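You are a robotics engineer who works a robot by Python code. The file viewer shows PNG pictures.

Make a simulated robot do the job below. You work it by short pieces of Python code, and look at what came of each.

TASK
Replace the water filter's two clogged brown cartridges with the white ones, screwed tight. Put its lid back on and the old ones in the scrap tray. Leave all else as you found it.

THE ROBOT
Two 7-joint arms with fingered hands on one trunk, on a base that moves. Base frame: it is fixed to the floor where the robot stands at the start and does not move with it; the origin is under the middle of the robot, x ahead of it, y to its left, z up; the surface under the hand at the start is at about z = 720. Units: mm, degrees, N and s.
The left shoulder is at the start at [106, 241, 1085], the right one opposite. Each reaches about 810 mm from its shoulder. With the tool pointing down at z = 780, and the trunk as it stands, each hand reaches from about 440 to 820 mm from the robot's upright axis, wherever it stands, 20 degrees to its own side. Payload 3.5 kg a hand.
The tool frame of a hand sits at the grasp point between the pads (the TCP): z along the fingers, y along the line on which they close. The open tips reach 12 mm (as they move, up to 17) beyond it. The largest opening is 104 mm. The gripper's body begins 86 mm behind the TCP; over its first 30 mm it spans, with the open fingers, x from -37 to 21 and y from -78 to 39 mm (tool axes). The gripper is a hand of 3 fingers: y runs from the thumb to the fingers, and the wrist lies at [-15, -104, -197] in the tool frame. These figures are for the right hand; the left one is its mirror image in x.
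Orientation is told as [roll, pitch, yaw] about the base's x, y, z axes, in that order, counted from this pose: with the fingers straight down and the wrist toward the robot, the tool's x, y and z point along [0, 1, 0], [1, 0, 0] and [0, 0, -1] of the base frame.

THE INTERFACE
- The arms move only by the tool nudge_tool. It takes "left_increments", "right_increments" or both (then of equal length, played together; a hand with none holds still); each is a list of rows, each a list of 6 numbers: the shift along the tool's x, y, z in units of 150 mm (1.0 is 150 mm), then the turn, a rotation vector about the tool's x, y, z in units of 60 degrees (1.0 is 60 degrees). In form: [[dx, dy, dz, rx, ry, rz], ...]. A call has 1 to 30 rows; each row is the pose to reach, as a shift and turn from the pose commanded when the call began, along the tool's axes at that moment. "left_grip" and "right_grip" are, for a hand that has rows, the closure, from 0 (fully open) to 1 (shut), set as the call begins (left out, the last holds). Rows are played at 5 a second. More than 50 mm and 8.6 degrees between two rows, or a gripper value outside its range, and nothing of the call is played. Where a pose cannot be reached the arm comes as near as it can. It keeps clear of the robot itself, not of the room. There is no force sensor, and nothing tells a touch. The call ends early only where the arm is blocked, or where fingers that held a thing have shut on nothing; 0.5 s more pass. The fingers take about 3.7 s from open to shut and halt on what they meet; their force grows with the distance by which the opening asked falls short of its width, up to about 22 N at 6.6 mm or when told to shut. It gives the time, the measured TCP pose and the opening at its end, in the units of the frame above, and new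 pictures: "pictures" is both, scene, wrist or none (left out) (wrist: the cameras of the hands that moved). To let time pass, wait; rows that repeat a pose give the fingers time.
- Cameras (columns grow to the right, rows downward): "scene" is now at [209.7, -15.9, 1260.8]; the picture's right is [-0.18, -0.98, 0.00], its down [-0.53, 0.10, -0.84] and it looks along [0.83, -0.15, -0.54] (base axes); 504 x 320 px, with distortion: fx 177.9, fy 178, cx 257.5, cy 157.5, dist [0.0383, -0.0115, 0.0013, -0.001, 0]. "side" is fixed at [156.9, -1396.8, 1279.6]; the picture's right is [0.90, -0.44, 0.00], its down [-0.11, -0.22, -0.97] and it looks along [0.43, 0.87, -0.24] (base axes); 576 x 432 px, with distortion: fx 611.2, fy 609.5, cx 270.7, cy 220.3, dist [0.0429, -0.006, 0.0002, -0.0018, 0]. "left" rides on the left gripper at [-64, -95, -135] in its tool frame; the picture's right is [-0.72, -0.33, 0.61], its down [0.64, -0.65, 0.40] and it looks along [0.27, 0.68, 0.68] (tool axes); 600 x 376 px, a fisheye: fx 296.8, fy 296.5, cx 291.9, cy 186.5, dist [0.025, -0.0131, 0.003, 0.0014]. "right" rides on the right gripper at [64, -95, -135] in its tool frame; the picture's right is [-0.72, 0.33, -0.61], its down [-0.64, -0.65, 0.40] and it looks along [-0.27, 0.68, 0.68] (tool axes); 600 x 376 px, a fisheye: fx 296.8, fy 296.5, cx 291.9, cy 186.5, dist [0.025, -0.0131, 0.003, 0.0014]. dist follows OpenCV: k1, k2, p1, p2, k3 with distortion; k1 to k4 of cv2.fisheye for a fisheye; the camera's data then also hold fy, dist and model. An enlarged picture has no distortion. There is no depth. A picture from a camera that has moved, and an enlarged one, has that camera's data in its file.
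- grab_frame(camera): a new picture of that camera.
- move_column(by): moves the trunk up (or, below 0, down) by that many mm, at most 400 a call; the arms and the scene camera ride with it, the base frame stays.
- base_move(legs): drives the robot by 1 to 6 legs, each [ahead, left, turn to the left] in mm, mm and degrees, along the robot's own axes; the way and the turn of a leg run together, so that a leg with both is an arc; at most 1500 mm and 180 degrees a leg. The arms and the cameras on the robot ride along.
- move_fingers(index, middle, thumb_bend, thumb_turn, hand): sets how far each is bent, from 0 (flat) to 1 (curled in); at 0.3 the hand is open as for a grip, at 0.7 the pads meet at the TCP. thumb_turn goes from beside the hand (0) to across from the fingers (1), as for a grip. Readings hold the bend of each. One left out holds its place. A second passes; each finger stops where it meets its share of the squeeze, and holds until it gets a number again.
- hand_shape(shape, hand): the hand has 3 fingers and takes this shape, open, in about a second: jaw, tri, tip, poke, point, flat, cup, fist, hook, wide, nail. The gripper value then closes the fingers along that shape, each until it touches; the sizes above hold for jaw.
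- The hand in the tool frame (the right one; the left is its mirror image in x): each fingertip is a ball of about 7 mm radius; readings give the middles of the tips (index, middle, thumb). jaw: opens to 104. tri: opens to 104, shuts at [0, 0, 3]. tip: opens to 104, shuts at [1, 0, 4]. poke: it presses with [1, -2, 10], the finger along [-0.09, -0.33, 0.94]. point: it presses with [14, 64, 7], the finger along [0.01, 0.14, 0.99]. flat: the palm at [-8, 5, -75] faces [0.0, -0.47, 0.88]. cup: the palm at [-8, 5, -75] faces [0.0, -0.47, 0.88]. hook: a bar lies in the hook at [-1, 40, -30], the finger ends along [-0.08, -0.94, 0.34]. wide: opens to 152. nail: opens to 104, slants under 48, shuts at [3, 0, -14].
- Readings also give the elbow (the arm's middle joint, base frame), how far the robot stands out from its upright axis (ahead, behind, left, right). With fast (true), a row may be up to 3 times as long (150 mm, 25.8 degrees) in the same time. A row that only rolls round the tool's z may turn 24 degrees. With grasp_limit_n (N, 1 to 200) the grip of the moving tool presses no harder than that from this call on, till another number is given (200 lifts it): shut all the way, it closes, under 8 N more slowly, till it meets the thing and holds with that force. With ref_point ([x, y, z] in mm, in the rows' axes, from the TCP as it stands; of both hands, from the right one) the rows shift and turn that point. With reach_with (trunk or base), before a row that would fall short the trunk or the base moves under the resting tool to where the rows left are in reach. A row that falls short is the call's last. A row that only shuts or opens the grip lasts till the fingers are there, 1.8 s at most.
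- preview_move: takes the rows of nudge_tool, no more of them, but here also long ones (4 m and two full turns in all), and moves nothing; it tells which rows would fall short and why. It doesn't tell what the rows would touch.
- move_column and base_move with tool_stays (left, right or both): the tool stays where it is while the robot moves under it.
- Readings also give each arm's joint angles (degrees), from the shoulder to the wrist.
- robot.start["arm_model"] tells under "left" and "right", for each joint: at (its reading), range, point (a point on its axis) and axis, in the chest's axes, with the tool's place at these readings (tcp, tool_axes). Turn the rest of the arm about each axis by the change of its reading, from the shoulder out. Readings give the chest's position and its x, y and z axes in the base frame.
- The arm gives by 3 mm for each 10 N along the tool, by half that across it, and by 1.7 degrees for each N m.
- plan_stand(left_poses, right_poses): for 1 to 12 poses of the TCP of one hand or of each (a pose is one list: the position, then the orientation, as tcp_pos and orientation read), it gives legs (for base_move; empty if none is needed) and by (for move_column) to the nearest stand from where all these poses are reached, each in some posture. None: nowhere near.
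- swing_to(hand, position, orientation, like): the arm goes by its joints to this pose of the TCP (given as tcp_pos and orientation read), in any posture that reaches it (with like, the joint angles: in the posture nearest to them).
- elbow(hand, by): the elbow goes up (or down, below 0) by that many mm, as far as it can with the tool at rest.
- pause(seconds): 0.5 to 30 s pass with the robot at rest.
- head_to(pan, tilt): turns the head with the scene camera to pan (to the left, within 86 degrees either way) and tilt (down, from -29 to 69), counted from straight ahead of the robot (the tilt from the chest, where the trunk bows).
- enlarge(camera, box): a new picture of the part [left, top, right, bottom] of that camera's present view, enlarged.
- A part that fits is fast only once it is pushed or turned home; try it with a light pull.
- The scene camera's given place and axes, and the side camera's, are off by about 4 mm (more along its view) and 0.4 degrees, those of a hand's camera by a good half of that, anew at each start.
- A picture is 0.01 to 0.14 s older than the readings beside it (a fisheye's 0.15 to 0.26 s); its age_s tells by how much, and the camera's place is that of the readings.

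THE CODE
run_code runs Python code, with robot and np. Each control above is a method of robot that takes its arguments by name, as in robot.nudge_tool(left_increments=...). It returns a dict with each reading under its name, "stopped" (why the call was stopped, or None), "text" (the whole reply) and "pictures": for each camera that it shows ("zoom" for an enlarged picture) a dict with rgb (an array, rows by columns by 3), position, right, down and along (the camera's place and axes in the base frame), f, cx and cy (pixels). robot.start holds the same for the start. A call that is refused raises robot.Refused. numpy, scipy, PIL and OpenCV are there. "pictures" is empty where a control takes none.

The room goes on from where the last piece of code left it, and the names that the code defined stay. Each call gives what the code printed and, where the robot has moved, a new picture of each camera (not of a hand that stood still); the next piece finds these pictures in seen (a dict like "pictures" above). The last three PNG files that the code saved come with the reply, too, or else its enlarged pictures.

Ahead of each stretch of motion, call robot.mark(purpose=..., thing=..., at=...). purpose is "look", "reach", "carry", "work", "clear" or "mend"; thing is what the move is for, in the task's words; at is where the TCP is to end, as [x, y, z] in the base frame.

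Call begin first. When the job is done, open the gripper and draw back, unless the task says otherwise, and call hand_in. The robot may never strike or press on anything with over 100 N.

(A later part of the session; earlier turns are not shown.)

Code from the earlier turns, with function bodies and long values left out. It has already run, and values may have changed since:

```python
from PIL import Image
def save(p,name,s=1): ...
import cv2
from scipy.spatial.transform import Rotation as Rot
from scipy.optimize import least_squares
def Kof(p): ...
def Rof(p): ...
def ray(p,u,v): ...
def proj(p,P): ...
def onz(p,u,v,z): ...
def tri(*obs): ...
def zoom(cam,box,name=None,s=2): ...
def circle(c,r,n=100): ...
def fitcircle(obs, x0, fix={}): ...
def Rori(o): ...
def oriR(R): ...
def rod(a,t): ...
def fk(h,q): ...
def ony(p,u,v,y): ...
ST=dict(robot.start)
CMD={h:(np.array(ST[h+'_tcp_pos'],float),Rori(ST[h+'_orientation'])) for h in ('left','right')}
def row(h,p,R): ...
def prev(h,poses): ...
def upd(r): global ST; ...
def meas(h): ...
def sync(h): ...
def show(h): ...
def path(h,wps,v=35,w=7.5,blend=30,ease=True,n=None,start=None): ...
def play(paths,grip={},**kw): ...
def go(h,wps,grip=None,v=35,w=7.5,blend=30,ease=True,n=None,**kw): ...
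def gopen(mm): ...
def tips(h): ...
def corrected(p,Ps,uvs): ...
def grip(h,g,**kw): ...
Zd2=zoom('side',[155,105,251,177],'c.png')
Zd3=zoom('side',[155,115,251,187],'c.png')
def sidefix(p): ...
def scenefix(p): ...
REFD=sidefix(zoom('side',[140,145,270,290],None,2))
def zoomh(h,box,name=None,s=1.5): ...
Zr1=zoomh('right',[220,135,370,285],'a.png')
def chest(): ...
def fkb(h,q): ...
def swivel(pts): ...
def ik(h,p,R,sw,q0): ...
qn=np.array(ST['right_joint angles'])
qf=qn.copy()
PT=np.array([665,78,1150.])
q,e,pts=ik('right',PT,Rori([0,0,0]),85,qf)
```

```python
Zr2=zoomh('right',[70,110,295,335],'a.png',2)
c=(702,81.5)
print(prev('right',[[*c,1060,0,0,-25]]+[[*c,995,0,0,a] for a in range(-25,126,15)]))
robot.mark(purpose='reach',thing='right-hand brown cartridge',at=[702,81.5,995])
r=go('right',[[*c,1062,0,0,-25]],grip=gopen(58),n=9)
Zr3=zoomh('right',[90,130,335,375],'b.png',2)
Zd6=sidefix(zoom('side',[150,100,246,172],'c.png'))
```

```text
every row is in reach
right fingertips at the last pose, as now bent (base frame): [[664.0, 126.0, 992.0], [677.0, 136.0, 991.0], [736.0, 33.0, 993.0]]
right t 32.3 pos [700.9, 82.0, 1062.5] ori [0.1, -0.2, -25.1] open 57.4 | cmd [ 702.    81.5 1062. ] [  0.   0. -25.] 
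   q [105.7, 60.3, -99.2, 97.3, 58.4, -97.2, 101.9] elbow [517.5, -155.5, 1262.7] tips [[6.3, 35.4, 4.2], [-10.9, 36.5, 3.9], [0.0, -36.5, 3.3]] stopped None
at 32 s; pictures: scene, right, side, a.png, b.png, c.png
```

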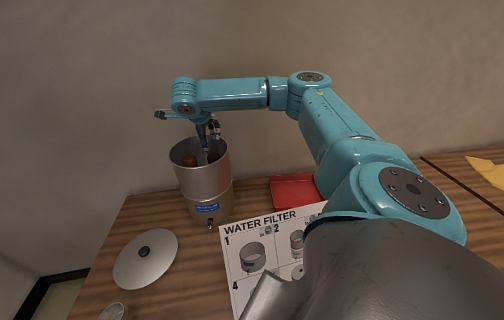

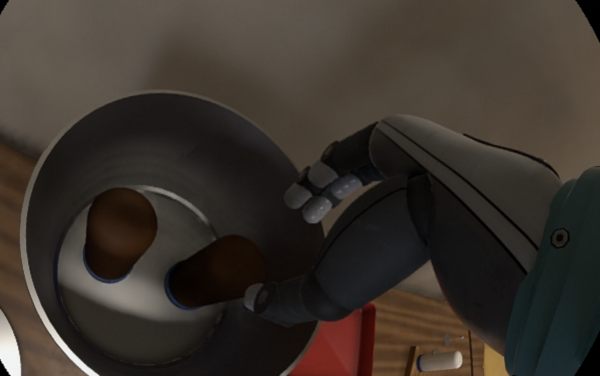

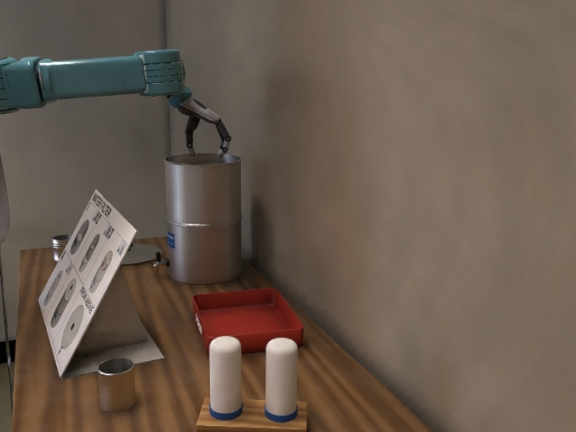

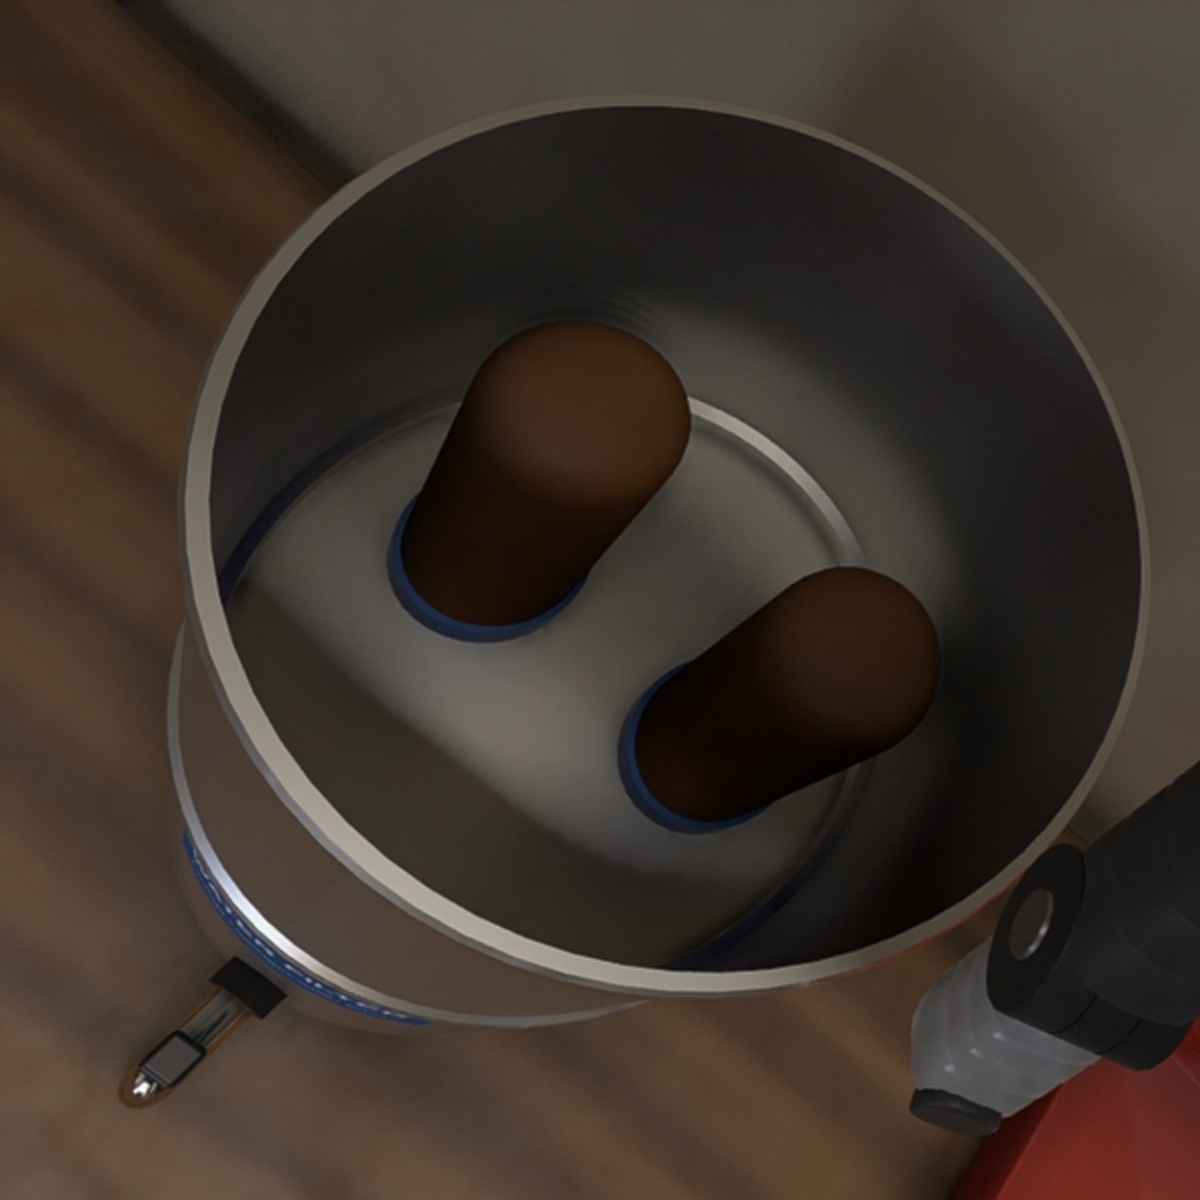

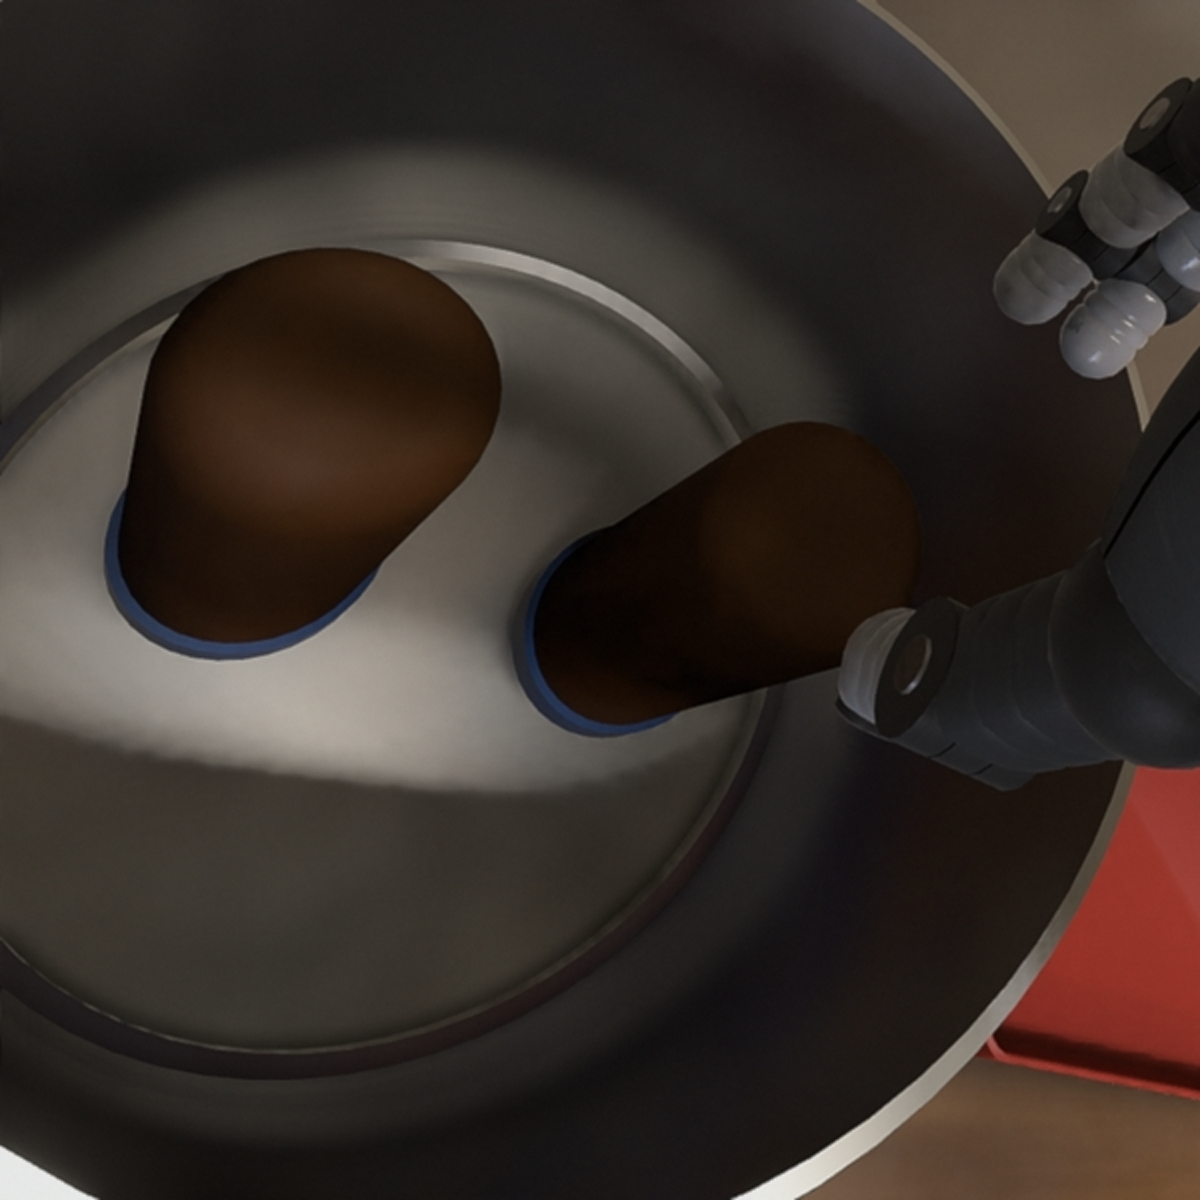

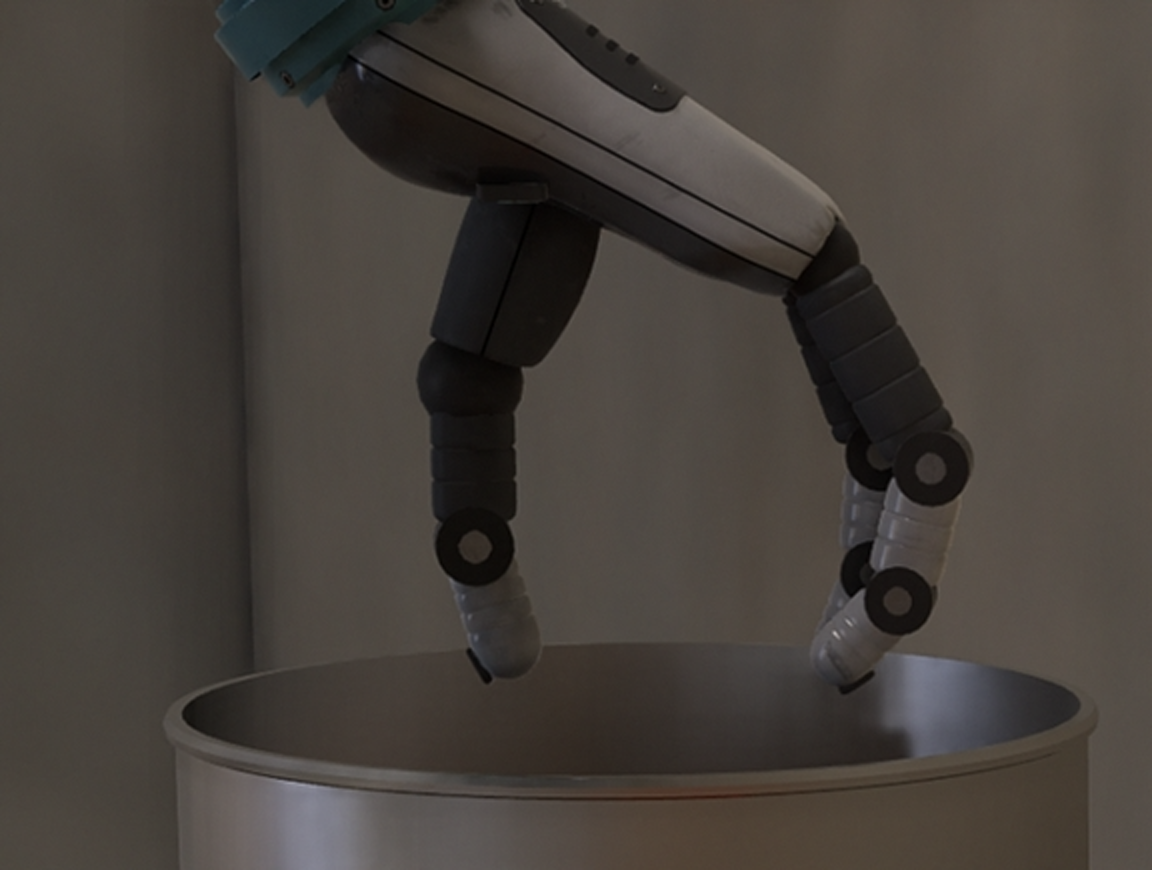

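```python
from scipy.ndimage import map_coordinates, gaussian_filter
def snap(p,pts,rad=5):
    im=gaussian_filter(np.sqrt(p['rgb'].astype(float)+4),(1.2,1.2,0));pts=np.array(pts,float);out=[]
    for i,q in enumerate(pts):
        t=pts[min(i+1,len(pts)-1)]-pts[max(i-1,0)];t/=np.linalg.norm(t);n=np.array([-t[1],t[0]])
        s=np.arange(-rad,rad+.01,.25);g=0
        for k in (-3,0,3):
            xy=q+k*t+s[:,None]*n
            v=np.stack([map_coordinates(im[...,ch],[xy[:,1],xy[:,0]],order=1,mode='nearest') for ch in range(3)],1)
            g=g+np.gradient(v,axis=0)
        out.append(q+n*s[gaussian_filter(np.linalg.norm(g,axis=1),2).argmax()])
    return np.array(out)
def cal(p,m):
    # apply the mount correction m (shift mm, turn deg; tool axes)
    R=p['tcp'][1];q=dict(p);D=Rot.from_rotvec(R@np.radians(m[3:6])).as_matrix()
    q['position']=p['position']+R@m[:3]
    for k in ('right','down','along'): q[k]=D@p[k]
    return q
def rays(p,uv):
    uv=np.array(uv,float);w=np.c_[(uv[:,0]-p['cx'])/p['f'],(uv[:,1]-p['cy'])/p['f'],np.ones(len(uv))]@Rof(p)
    return np.array(p['position'],float),w/np.linalg.norm(w,axis=1)[:,None]
def r_circ(p,uv,c,rad,ax=np.array([0,0,1.])):
    o,w=rays(p,uv);c=np.array(c,float);X=o+w*(((c-o)@ax)/(w@ax))[:,None];d=X-c;n=np.linalg.norm(d,axis=1);u=d/n[:,None]
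    nn=np.cross(np.cross(ax,u),w);nn/=np.linalg.norm(nn,axis=1)[:,None]
    return (n-rad)*np.abs((nn*u).sum(1))
def r_cart(p,uv,top,rad,rf,ax=np.array([0,0,1.])):
    o,w=rays(p,uv);top=np.array(top,float)
    def sd(t):
        X=o+w*t[:,None]-top;h=X@ax;rr=np.linalg.norm(X-h[:,None]*ax,axis=1);a=rr-(rad-rf);b=h+rf
        return np.hypot(np.maximum(a,0),np.maximum(b,0))+np.minimum(np.maximum(a,b),0)-rf
    t0=w@(top-o);lo=t0-100;hi=t0+250
    for _ in range(40):
        a=lo+(hi-lo)*.382;b=lo+(hi-lo)*.618;k=sd(a)<sd(b);hi=np.where(k,b,hi);lo=np.where(k,lo,a)
    return sd((lo+hi)/2)
def r_pt(p,uv,P):
    o,w=rays(p,[uv]);return np.cross(np.array(P)-o,w[0])
OB=[]
def add(p,kind,pts,rad=5): OB.append((p,kind,snap(p,pts,rad)))
add(Zr1,'L',[(150,371),(220,317),(290,262),(338,240),(400,263),(436,315),(440,360),(415,404),(370,433),(260,500)])
add(Zr1,'R',[(250,645),(330,603),(390,575),(430,568),(490,596),(521,655),(518,710),(485,758),(440,778),(385,796)])
add(Zr1,'rim',[(535,115),(450,73),(360,58),(270,77),(200,127),(150,205),(127,300),(130,430),(165,548),(230,668),(310,760),(410,833)],3)
add(Zr2,'L',[(425,478),(455,418),(480,370),(520,335),(577,321),(640,340),(680,382),(690,430),(672,475),(640,513),(608,550)])
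add(Zr2,'R',[(705,650),(760,608),(800,579),(850,567),(905,588),(935,630),(939,682),(915,730),(880,755),(800,790)])
add(Zr2,'rim',[(640,106),(500,126),(380,187),(280,285),(222,410),(211,530),(240,660),(320,790),(440,896),(580,957),(720,970),(870,942),(1000,875),(1100,750),(1141,600),(1115,440),(1040,305),(920,190),(780,124)],4)
add(Zr2,'Lb',[(408,515),(401,550),(413,588),(445,617),(487,627),(530,618),(570,592)],4)
add(Zr2,'Rb',[(665,684),(643,715),(636,750),(650,790),(680,815),(715,822),(750,813)],4)
add(Zr2,'Lc',[(392,535),(388,562),(402,603),(437,632),(482,642),(525,634)],4)
add(Zr2,'Rc',[(628,715),(618,752),(628,792),(657,823),(695,834)],4)
add(Zr3,'L',[(130,470),(142,405),(160,340),(215,282),(280,253),(340,248),(420,270),(480,325),(501,390),(480,455),(440,502),(395,548)])
add(Zr3,'R',[(630,515),(700,470),(760,432),(810,422),(870,445),(908,492),(918,545),(908,595)])
add(Zr3,'R',[(825,670),(760,688),(700,705)])
add(Zr3,'Lb',[(121,520),(119,560),(138,602),(180,632),(230,642),(290,632),(345,600)],4)
add(Zr3,'Rb',[(575,552),(545,587),(533,635),(547,685),(580,715),(620,724),(655,718)],4)
add(Zr3,'Lc',[(107,535),(107,580),(128,622),(170,650),(220,659),(280,650)],4)
add(Zr3,'Rc',[(520,605),(514,650),(528,695),(562,727),(605,738)],4)
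add(Zr3,'rim',[(875,10),(960,80),(1035,178)]);add(Zr3,'rim',[(1115,790),(1070,885),(990,1005),(870,1115),(750,1190)]);add(Zr3,'rim',[(8,1150),(45,1171),(85,1193)])
TIPO=[(Zr1,0,(497,250)),(Zr1,1,(591,340)),(Zr3,0,(1029,287)),(Zr3,1,(1096,343))]
def model_res(p,kind,uv,x):
    Lp=np.r_[x[6:8],x[10]];Rp=np.r_[x[8:10],x[10]];rad,rf,zb,zc,rc=x[11:16]
    if kind=='rim': return r_circ(p,uv,x[16:19],x[19])
    P=Lp if kind[0]=='L' else Rp
    if len(kind)==1: return r_cart(p,uv,P,rad,rf)
    return r_circ(p,uv,[P[0],P[1],zb],rad) if kind[1]=='b' else r_circ(p,uv,[P[0],P[1],zc],rc)
def BA(x0):
    pics=[]
    for p,_,_ in OB:
        if not any(p is q for q in pics): pics.append(p)
    def res(x):
        out=[x[:3]/2.3*.3,x[3:6]/.23*.3];cp={}
        for i,p in enumerate(pics):
            e=x[20+6*i:26+6*i];cp[id(p)]=cal(p,x[:6]+e);out+=[e[:3]/.5*.3,e[3:]/.08*.3]
        for p,k,uv in OB: out.append(model_res(cp[id(p)],k,uv,x))
        for p,i,uv in TIPO: out.append(.3*r_pt(cal(p,x[:6]),uv,p['tcp'][0]+p['tcp'][1]@p['tips'][i]))
        return np.concatenate(out)
    s=least_squares(res,np.r_[x0[:20],np.zeros(6*len(pics))],loss='soft_l1',f_scale=.4)
    sd=np.sqrt(np.diag(np.linalg.inv(s.jac.T@s.jac)))*.3
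    x=s.x;print('mount',x[:6],sd[:6],'\nL',x[6:8],'R',x[8:10],'top',x[10],sd[6:11],'\nrad rf zb zc rc',x[11:16],'rim',x[16:20],'rms',np.sqrt((s.fun**2).mean()));print(x[20:].reshape(-1,6))
    return x
X=BA(np.r_[np.zeros(6),712,166,702,81.5,1009,25,12,897,887,27,707,124,1042,99])
for p in (Zr1,Zr2,Zr3): print(p['tcp'][1].T@(p['position']-p['tcp'][0]))
```

```text
mount [ 0.18  0.43  1.47 -0.03  0.05 -0.06] [0.78 1.09 1.13 0.09 0.07 0.22] 
L [710.72 170.53] R [699.92  83.1 ] top 1011.8105878538189 [1.09 0.85 0.89 0.66 1.74] 
rad rf zb zc rc [ 24.38  10.74 901.61 890.14  26.34] rim [ 705.31  126.77 1043.08   98.53] rms 0.07262845382890484
[[ 0.11  0.04 -0.14 -0.04  0.02 -0.  ]
 [-0.19  0.16  0.08  0.01  0.01  0.03]
 [ 0.01 -0.13  0.05  0.02 -0.03 -0.03]]
[  64.98  -94.29 -133.8 ]
[  65.63  -96.2  -133.99]
[  65.56  -96.05 -136.02]
at 32 s; pictures: none, as the robot has not moved
```

```python
a=ony(sidefix(Zd2),445,443,114);b=ony(sidefix(Zd3),445,107,114);print('thumb joint',a,b,b-a)
a=ony(sidefix(Zd2),742,355,110);b=ony(sidefix(Zd3),741,21,110);print('index joint',a,b,b-a)
CAMT=np.array([64,-95,-135.])
Zr1['cmd']=(np.array([542.2,70.7,1173.7]),Rori([0,0,42.2]));Zr2['cmd']=(PT,Rori([0,0,0]));Zr3['cmd']=CMD['right']
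for p in (Zr1,Zr2,Zr3):
    print('meas-cmd',p['tcp'][0]-p['cmd'][0],'pic-cmd',p['position']-p['tcp'][1]@CAMT-p['cmd'][0])
    print((Rof(p)@p['cmd'][1]).round(4).tolist())
for i in range(3): print(robot.grab_frame(camera='right')['pictures']['right']['position'])
```

```text
thumb joint [ 674.17  114.   1087.57] [ 675.68  114.   1133.67] [ 1.51  0.   46.1 ]
index joint [ 741.36  110.   1103.62] [ 742.17  110.   1149.81] [ 0.82  0.   46.19]
meas-cmd [-1.1  1.1  1.4] pic-cmd [-1.23  2.3   0.2 ]
[[-0.7184, 0.3263, -0.6144], [-0.6415, -0.6522, 0.4038], [-0.2688, 0.6843, 0.6779]]
meas-cmd [0.2 0.3 1.2] pic-cmd [-1.    1.94  0.19]
[[-0.7208, 0.3259, -0.6118], [-0.6398, -0.6524, 0.4062], [-0.2666, 0.6842, 0.6788]]
meas-cmd [-1.1  0.5  0.5] pic-cmd [-1.39  2.36  1.52]
[[-0.7206, 0.3245, -0.6128], [-0.6396, -0.6524, 0.4066], [-0.2679, 0.6849, 0.6777]]
[ 641.2  182.1 1198.3]
[ 641.2  182.1 1198.3]
[ 641.2  182.1 1198.3]
at 32 s; pictures: none, as the robot has not moved
```

```python
def avgpos(p):
    p['position']=(p['position']+p['tcp'][0]+p['tcp'][1]@CAMT)/2
    p['tcp']=(p['position']-p['tcp'][1]@CAMT,p['tcp'][1]);return p
for p in (Zr1,Zr2,Zr3): avgpos(p)
def zr(box,name=None,s=1.5):
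    p=avgpos(zoomh('right',box,name,s));p['cmd']=CMD['right'];print('tcp avg',p['tcp'][0],'minus cmd',p['tcp'][0]-p['cmd'][0]);return p
X=BA(X)
OFF=np.array([-1.2,.5,0])
def gp(c,z,yaw,off=None):
    R=Rori([0,0,yaw]);return (np.r_[c[:2],z]-R@(OFF if off is None else off),R)
def wp(g): return [*g[0],g[1]]
CR=X[8:10]+[.7,-.8]
r=go('right',[wp(gp(CR,1035,-10)),wp(gp(CR,998.5,-10))],v=18,blend=12)
Zr4=zr([150,150,370,370],'a.png',2)
Zd7=sidefix(zoom('side',[150,100,246,172],'c.png'))
Zs9=zoom('scene',[160,125,245,179],'b.png')
```

```text
mount [ 1.65 -0.33  1.08 -0.02  0.05 -0.06] [0.79 1.09 1.1  0.09 0.07 0.22] 
L [711.44 171.3 ] R [700.55  83.17] top 1010.3996085800989 [1.1  0.85 0.89 0.66 1.72] 
rad rf zb zc rc [ 24.57  10.87 899.23 887.67  26.55] rim [ 705.99  127.2  1041.9    99.3 ] rms 0.07072890062349116
[[ 0.08  0.03 -0.13 -0.04  0.02  0.  ]
 [-0.25  0.05  0.21  0.02  0.    0.03]
 [ 0.14 -0.08 -0.08  0.01 -0.02 -0.03]]
right t 34.0 pos [702.3, 84.1, 996.5] ori [-0.2, 0.0, -9.9] open 57.9 | cmd [700.97  83.64 998.5 ] [  0.   0. -10.] 
   q [97.9, 64.7, -101.0, 100.9, 51.8, -81.9, 94.0] elbow [513.1, -176.3, 1238.9] tips [[6.3, 35.4, 4.2], [-10.9, 36.5, 3.9], [0.0, -36.5, 3.3]] stopped None
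tcp avg [701.95  84.73 997.21] minus cmd [ 0.98  1.09 -1.29]
at 34 s; pictures: scene, right, side, a.png, c.png, b.png
```

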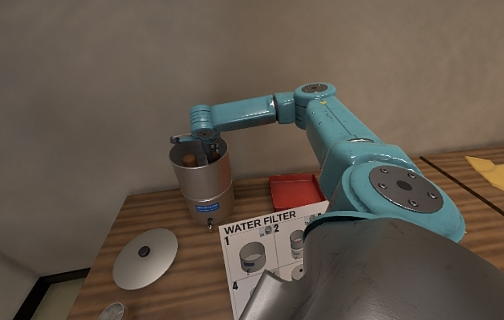

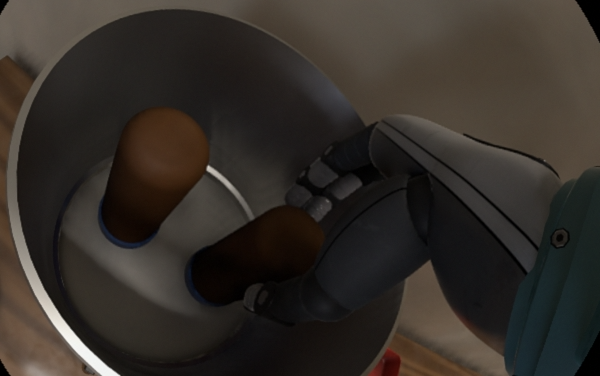

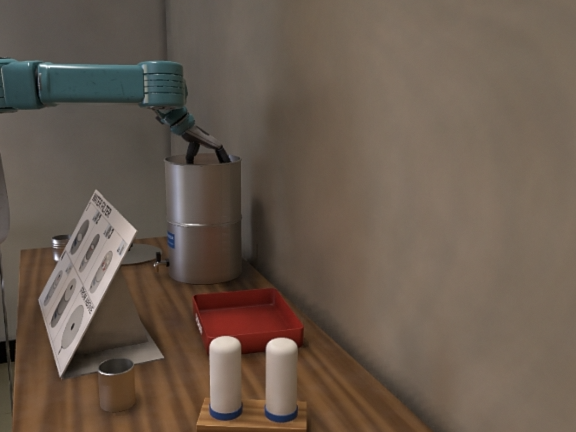

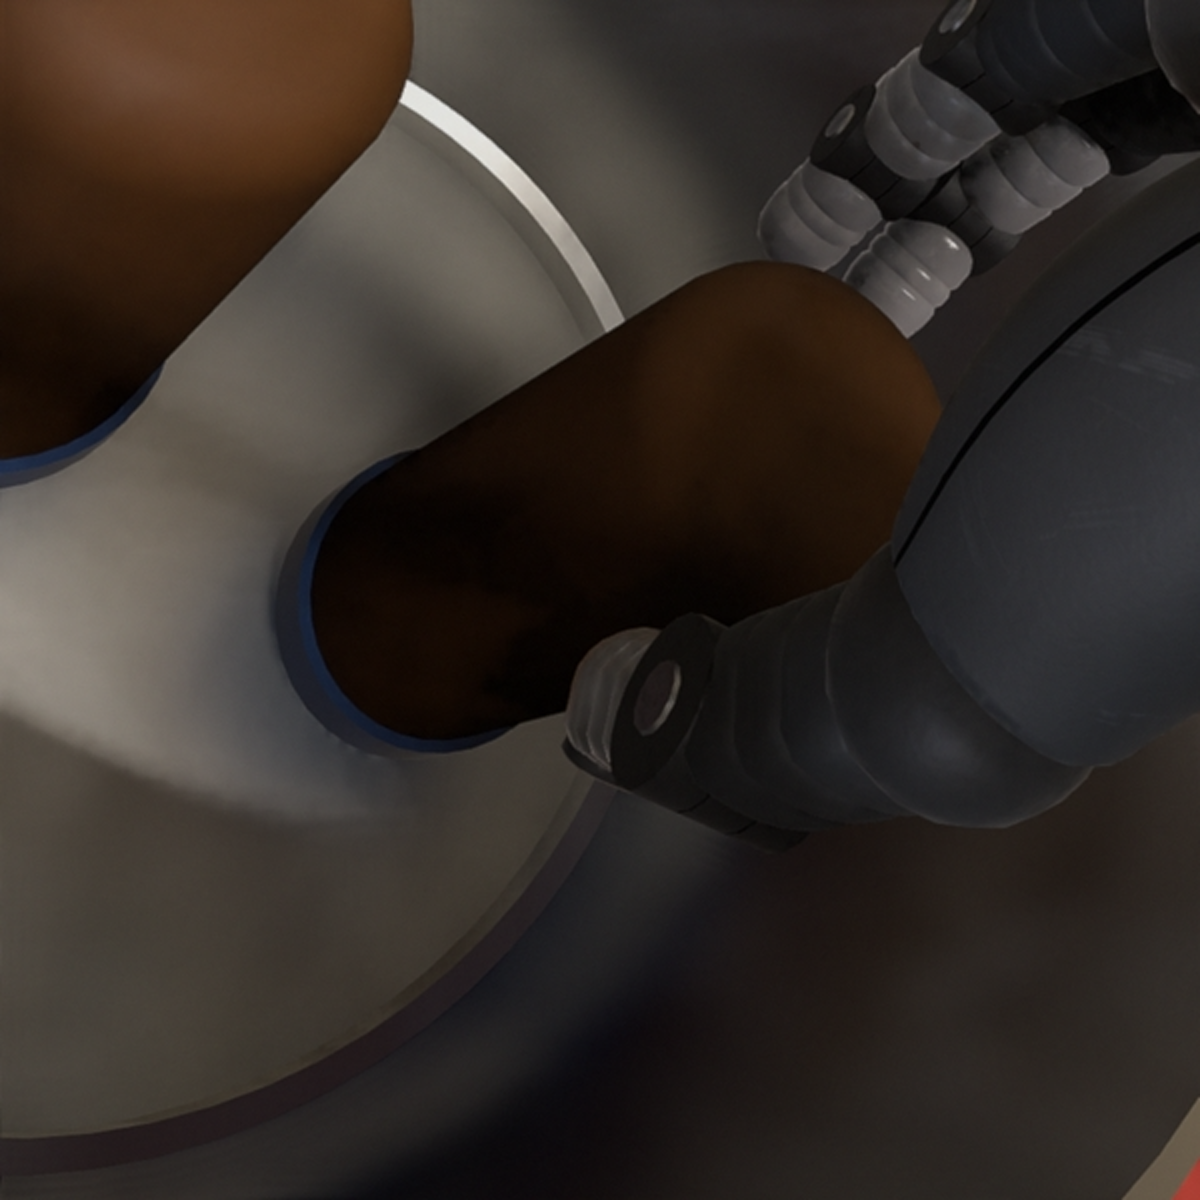

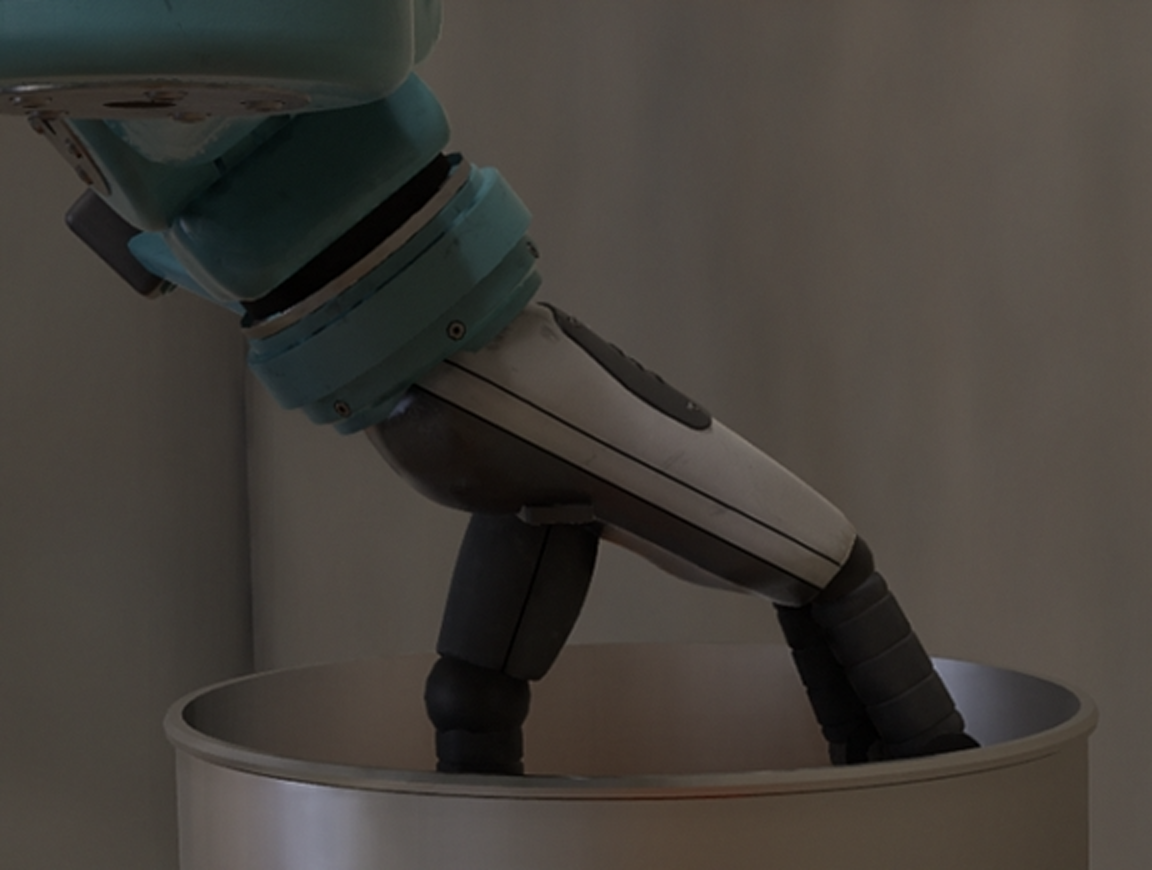

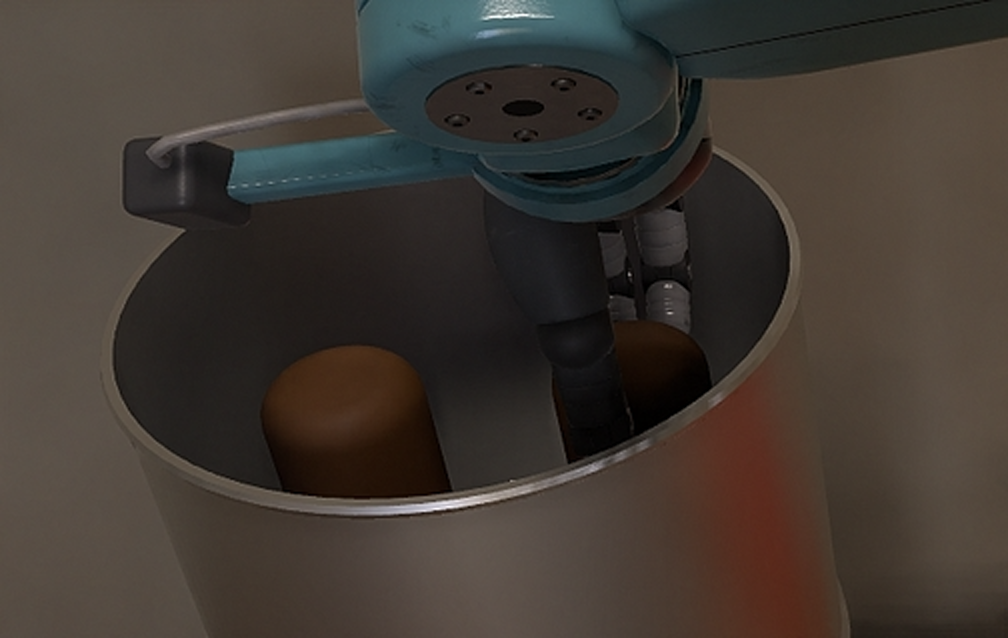

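```python
add(Zr4,'R',[(450,433),(550,372),(650,310),(710,274),(765,261),(840,280),(900,335),(935,395)])
add(Zr4,'R',[(555,714),(540,718),(520,723)])
add(Zr4,'Rb',[(375,478),(335,518),(313,580),(319,650),(355,705),(410,735),(470,736)],4)
add(Zr4,'Rc',[(290,545),(276,600),(285,665),(320,718),(370,752)],4)
add(Zr4,'L',[(411,15),(411,60),(385,127),(340,178),(260,260),(180,345)])
add(Zr4,'Lb',[(140,390),(105,423),(60,447),(10,459)],4)
X=BA(X)
def inhand_manual(p):
    q=cal(p,X[:6]);t,R=p['tcp']
    def res(y):
        x=X.copy();x[8:11]=y;x[13]+=y[2]-X[10];x[14]+=y[2]-X[10]
        return np.concatenate([model_res(q,k,uv,x) for pp,k,uv in OB if pp is p and k[0]=='R'])
    s=least_squares(res,X[8:11]);return R.T@(s.x-t)
print(inhand_manual(Zr4), Zr4['tcp'][1].T@(X[8:11]-Zr4['tcp'][0]))
```

```text
mount [ 1.26  0.01  1.48 -0.03  0.06 -0.07] [0.74 1.06 1.08 0.08 0.06 0.21] 
L [711.22 170.8 ] R [700.38  83.02] top 1011.6850604305654 [1.06 0.78 0.85 0.63 1.45] 
rad rf zb zc rc [ 24.49  11.59 900.24 888.7   26.46] rim [ 705.78  126.9  1042.49   98.93] rms 0.07904299800969024
[[-0.04  0.15 -0.12 -0.05 -0.    0.01]
 [-0.25  0.04  0.11  0.04 -0.    0.03]
 [ 0.05 -0.16 -0.47  0.02 -0.02 -0.03]
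 [ 0.05 -0.07  0.47 -0.01  0.01 -0.  ]]
[ -2.01  -1.36 -15.22] [ -2.01  -1.25 -14.47]
at 34 s; pictures: none, as the robot has not moved
```

```python
def shift(a,b,box,m=30):
    l,t,r_,bt=box;A=cv2.cvtColor(a['rgb'],cv2.COLOR_RGB2GRAY);B=cv2.cvtColor(b['rgb'],cv2.COLOR_RGB2GRAY)
    l0,t0=max(l-m,0),max(t-m,0)
    c=cv2.matchTemplate(B[t0:bt+m,l0:r_+m],A[t:bt,l:r_],cv2.TM_CCOEFF_NORMED);_,v,_,loc=cv2.minMaxLoc(c);return (loc[0]+l0-l,loc[1]+t0-t,round(v,2))
REFS=zoom('scene',[160,130,245,235],None)
def boxat(p,P,hw,hh):
    u,v=proj(p,P)[0].astype(int);return (u-hw,v-hh,u+hw,v+hh)
def watch(name=None):
    d=sidefix(zoom('side',[140,145,270,290],None,2))
    print('side px(0.45mm): tap',shift(REFD,d,boxat(REFD,[580,140,770],50,50)),'label',shift(REFD,d,boxat(REFD,[612,100,830],35,60)),'rimL',shift(REFD,d,boxat(REFD,[612,160,1035],25,25)),'rimR',shift(REFD,d,boxat(REFD,[803,90,1035],20,25)))
    s=zoom('scene',[160,130,245,235],None)
    if name:
        h=640;ims=[cv2.resize(i,(int(i.shape[1]*h/i.shape[0]),h)) for i in (d['rgb'][:,200:950],s['rgb'][:,220:790])]
        Image.fromarray(np.hstack(ims)).save(name)
    return d,s
def bright(p,name,g=.55):
    Image.fromarray((255*(p['rgb']/255.)**g).astype(np.uint8)).save(name)
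def turn(c,z0,z1,y0,y1,w=8,grip_=None,extra=None,off=None,**kw):
    m=1
    def wts(m):
        k=np.arange(m);return np.minimum(1,np.minimum((k+1)/2.2,(m-k)/2.5))
    while wts(m).sum()*w<abs(y1-y0)-1e-6: m+=1
    s=np.cumsum(wts(m));s/=s[-1];ps=[]
    for t in s:
        a=y0+(y1-y0)*t;p,R=gp(c,z0+(z1-z0)*t,a,off)
        if extra: p=p+extra(a)
        ps.append((p,R))
    return play({'right':ps},{} if grip_ is None else {'right':grip_},**kw)
CR=np.array([699.9,82.1])
r=play({'right':[gp(CR,998.5,-10)]},{'right':1.0})
Zr5=zr([150,150,370,370],None,1.5);bright(Zr5,'a.png')
robot.mark(purpose='work',thing='right-hand brown cartridge',at=[700,83,999])
r=turn(CR,998.5,998.8,-10,25,w=6)
Zr6=zr([150,150,370,370],None,1.5);bright(Zr6,'b.png')
_=watch('c.png')
```

```text
right t 34.7 pos [700.5, 84.5, 996.1] ori [-0.2, 0.0, -9.9] open 44.8 | cmd [699.62  83.37 998.5 ] [  0.   0. -10.] 
   q [97.9, 64.7, -100.9, 101.1, 51.7, -82.0, 94.2] elbow [513.1, -176.3, 1238.9] tips [[5.8, 28.9, 3.6], [-11.5, 29.8, 4.4], [-0.2, -31.2, 3.7]] stopped None
tcp avg [700.4   84.83 996.56] minus cmd [ 0.78  1.46 -1.94]
right t 36.8 pos [699.5, 84.6, 996.7] ori [0.1, -0.3, 25.1] open 37.5 | cmd [698.94  82.98 998.8 ] [ 0.  0. 25.] 
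   q [100.1, 74.6, -103.2, 103.2, 58.1, -57.0, 57.1] elbow [494.2, -222.9, 1239.6] tips [[6.4, 26.1, 4.1], [-11.1, 28.5, 4.6], [-4.2, -28.4, 2.4]] stopped None
tcp avg [699.16  85.13 997.44] minus cmd [ 0.22  2.15 -1.36]
side px(0.45mm): tap (np.int64(0), np.int64(0), 0.99) label (np.int64(0), np.int64(0), 1.0) rimL (np.int64(1), np.int64(1), 0.95) rimR (np.int64(1), np.int64(0), 0.97)
at 37 s; pictures: scene, right, side, a.png, b.png, c.png
```

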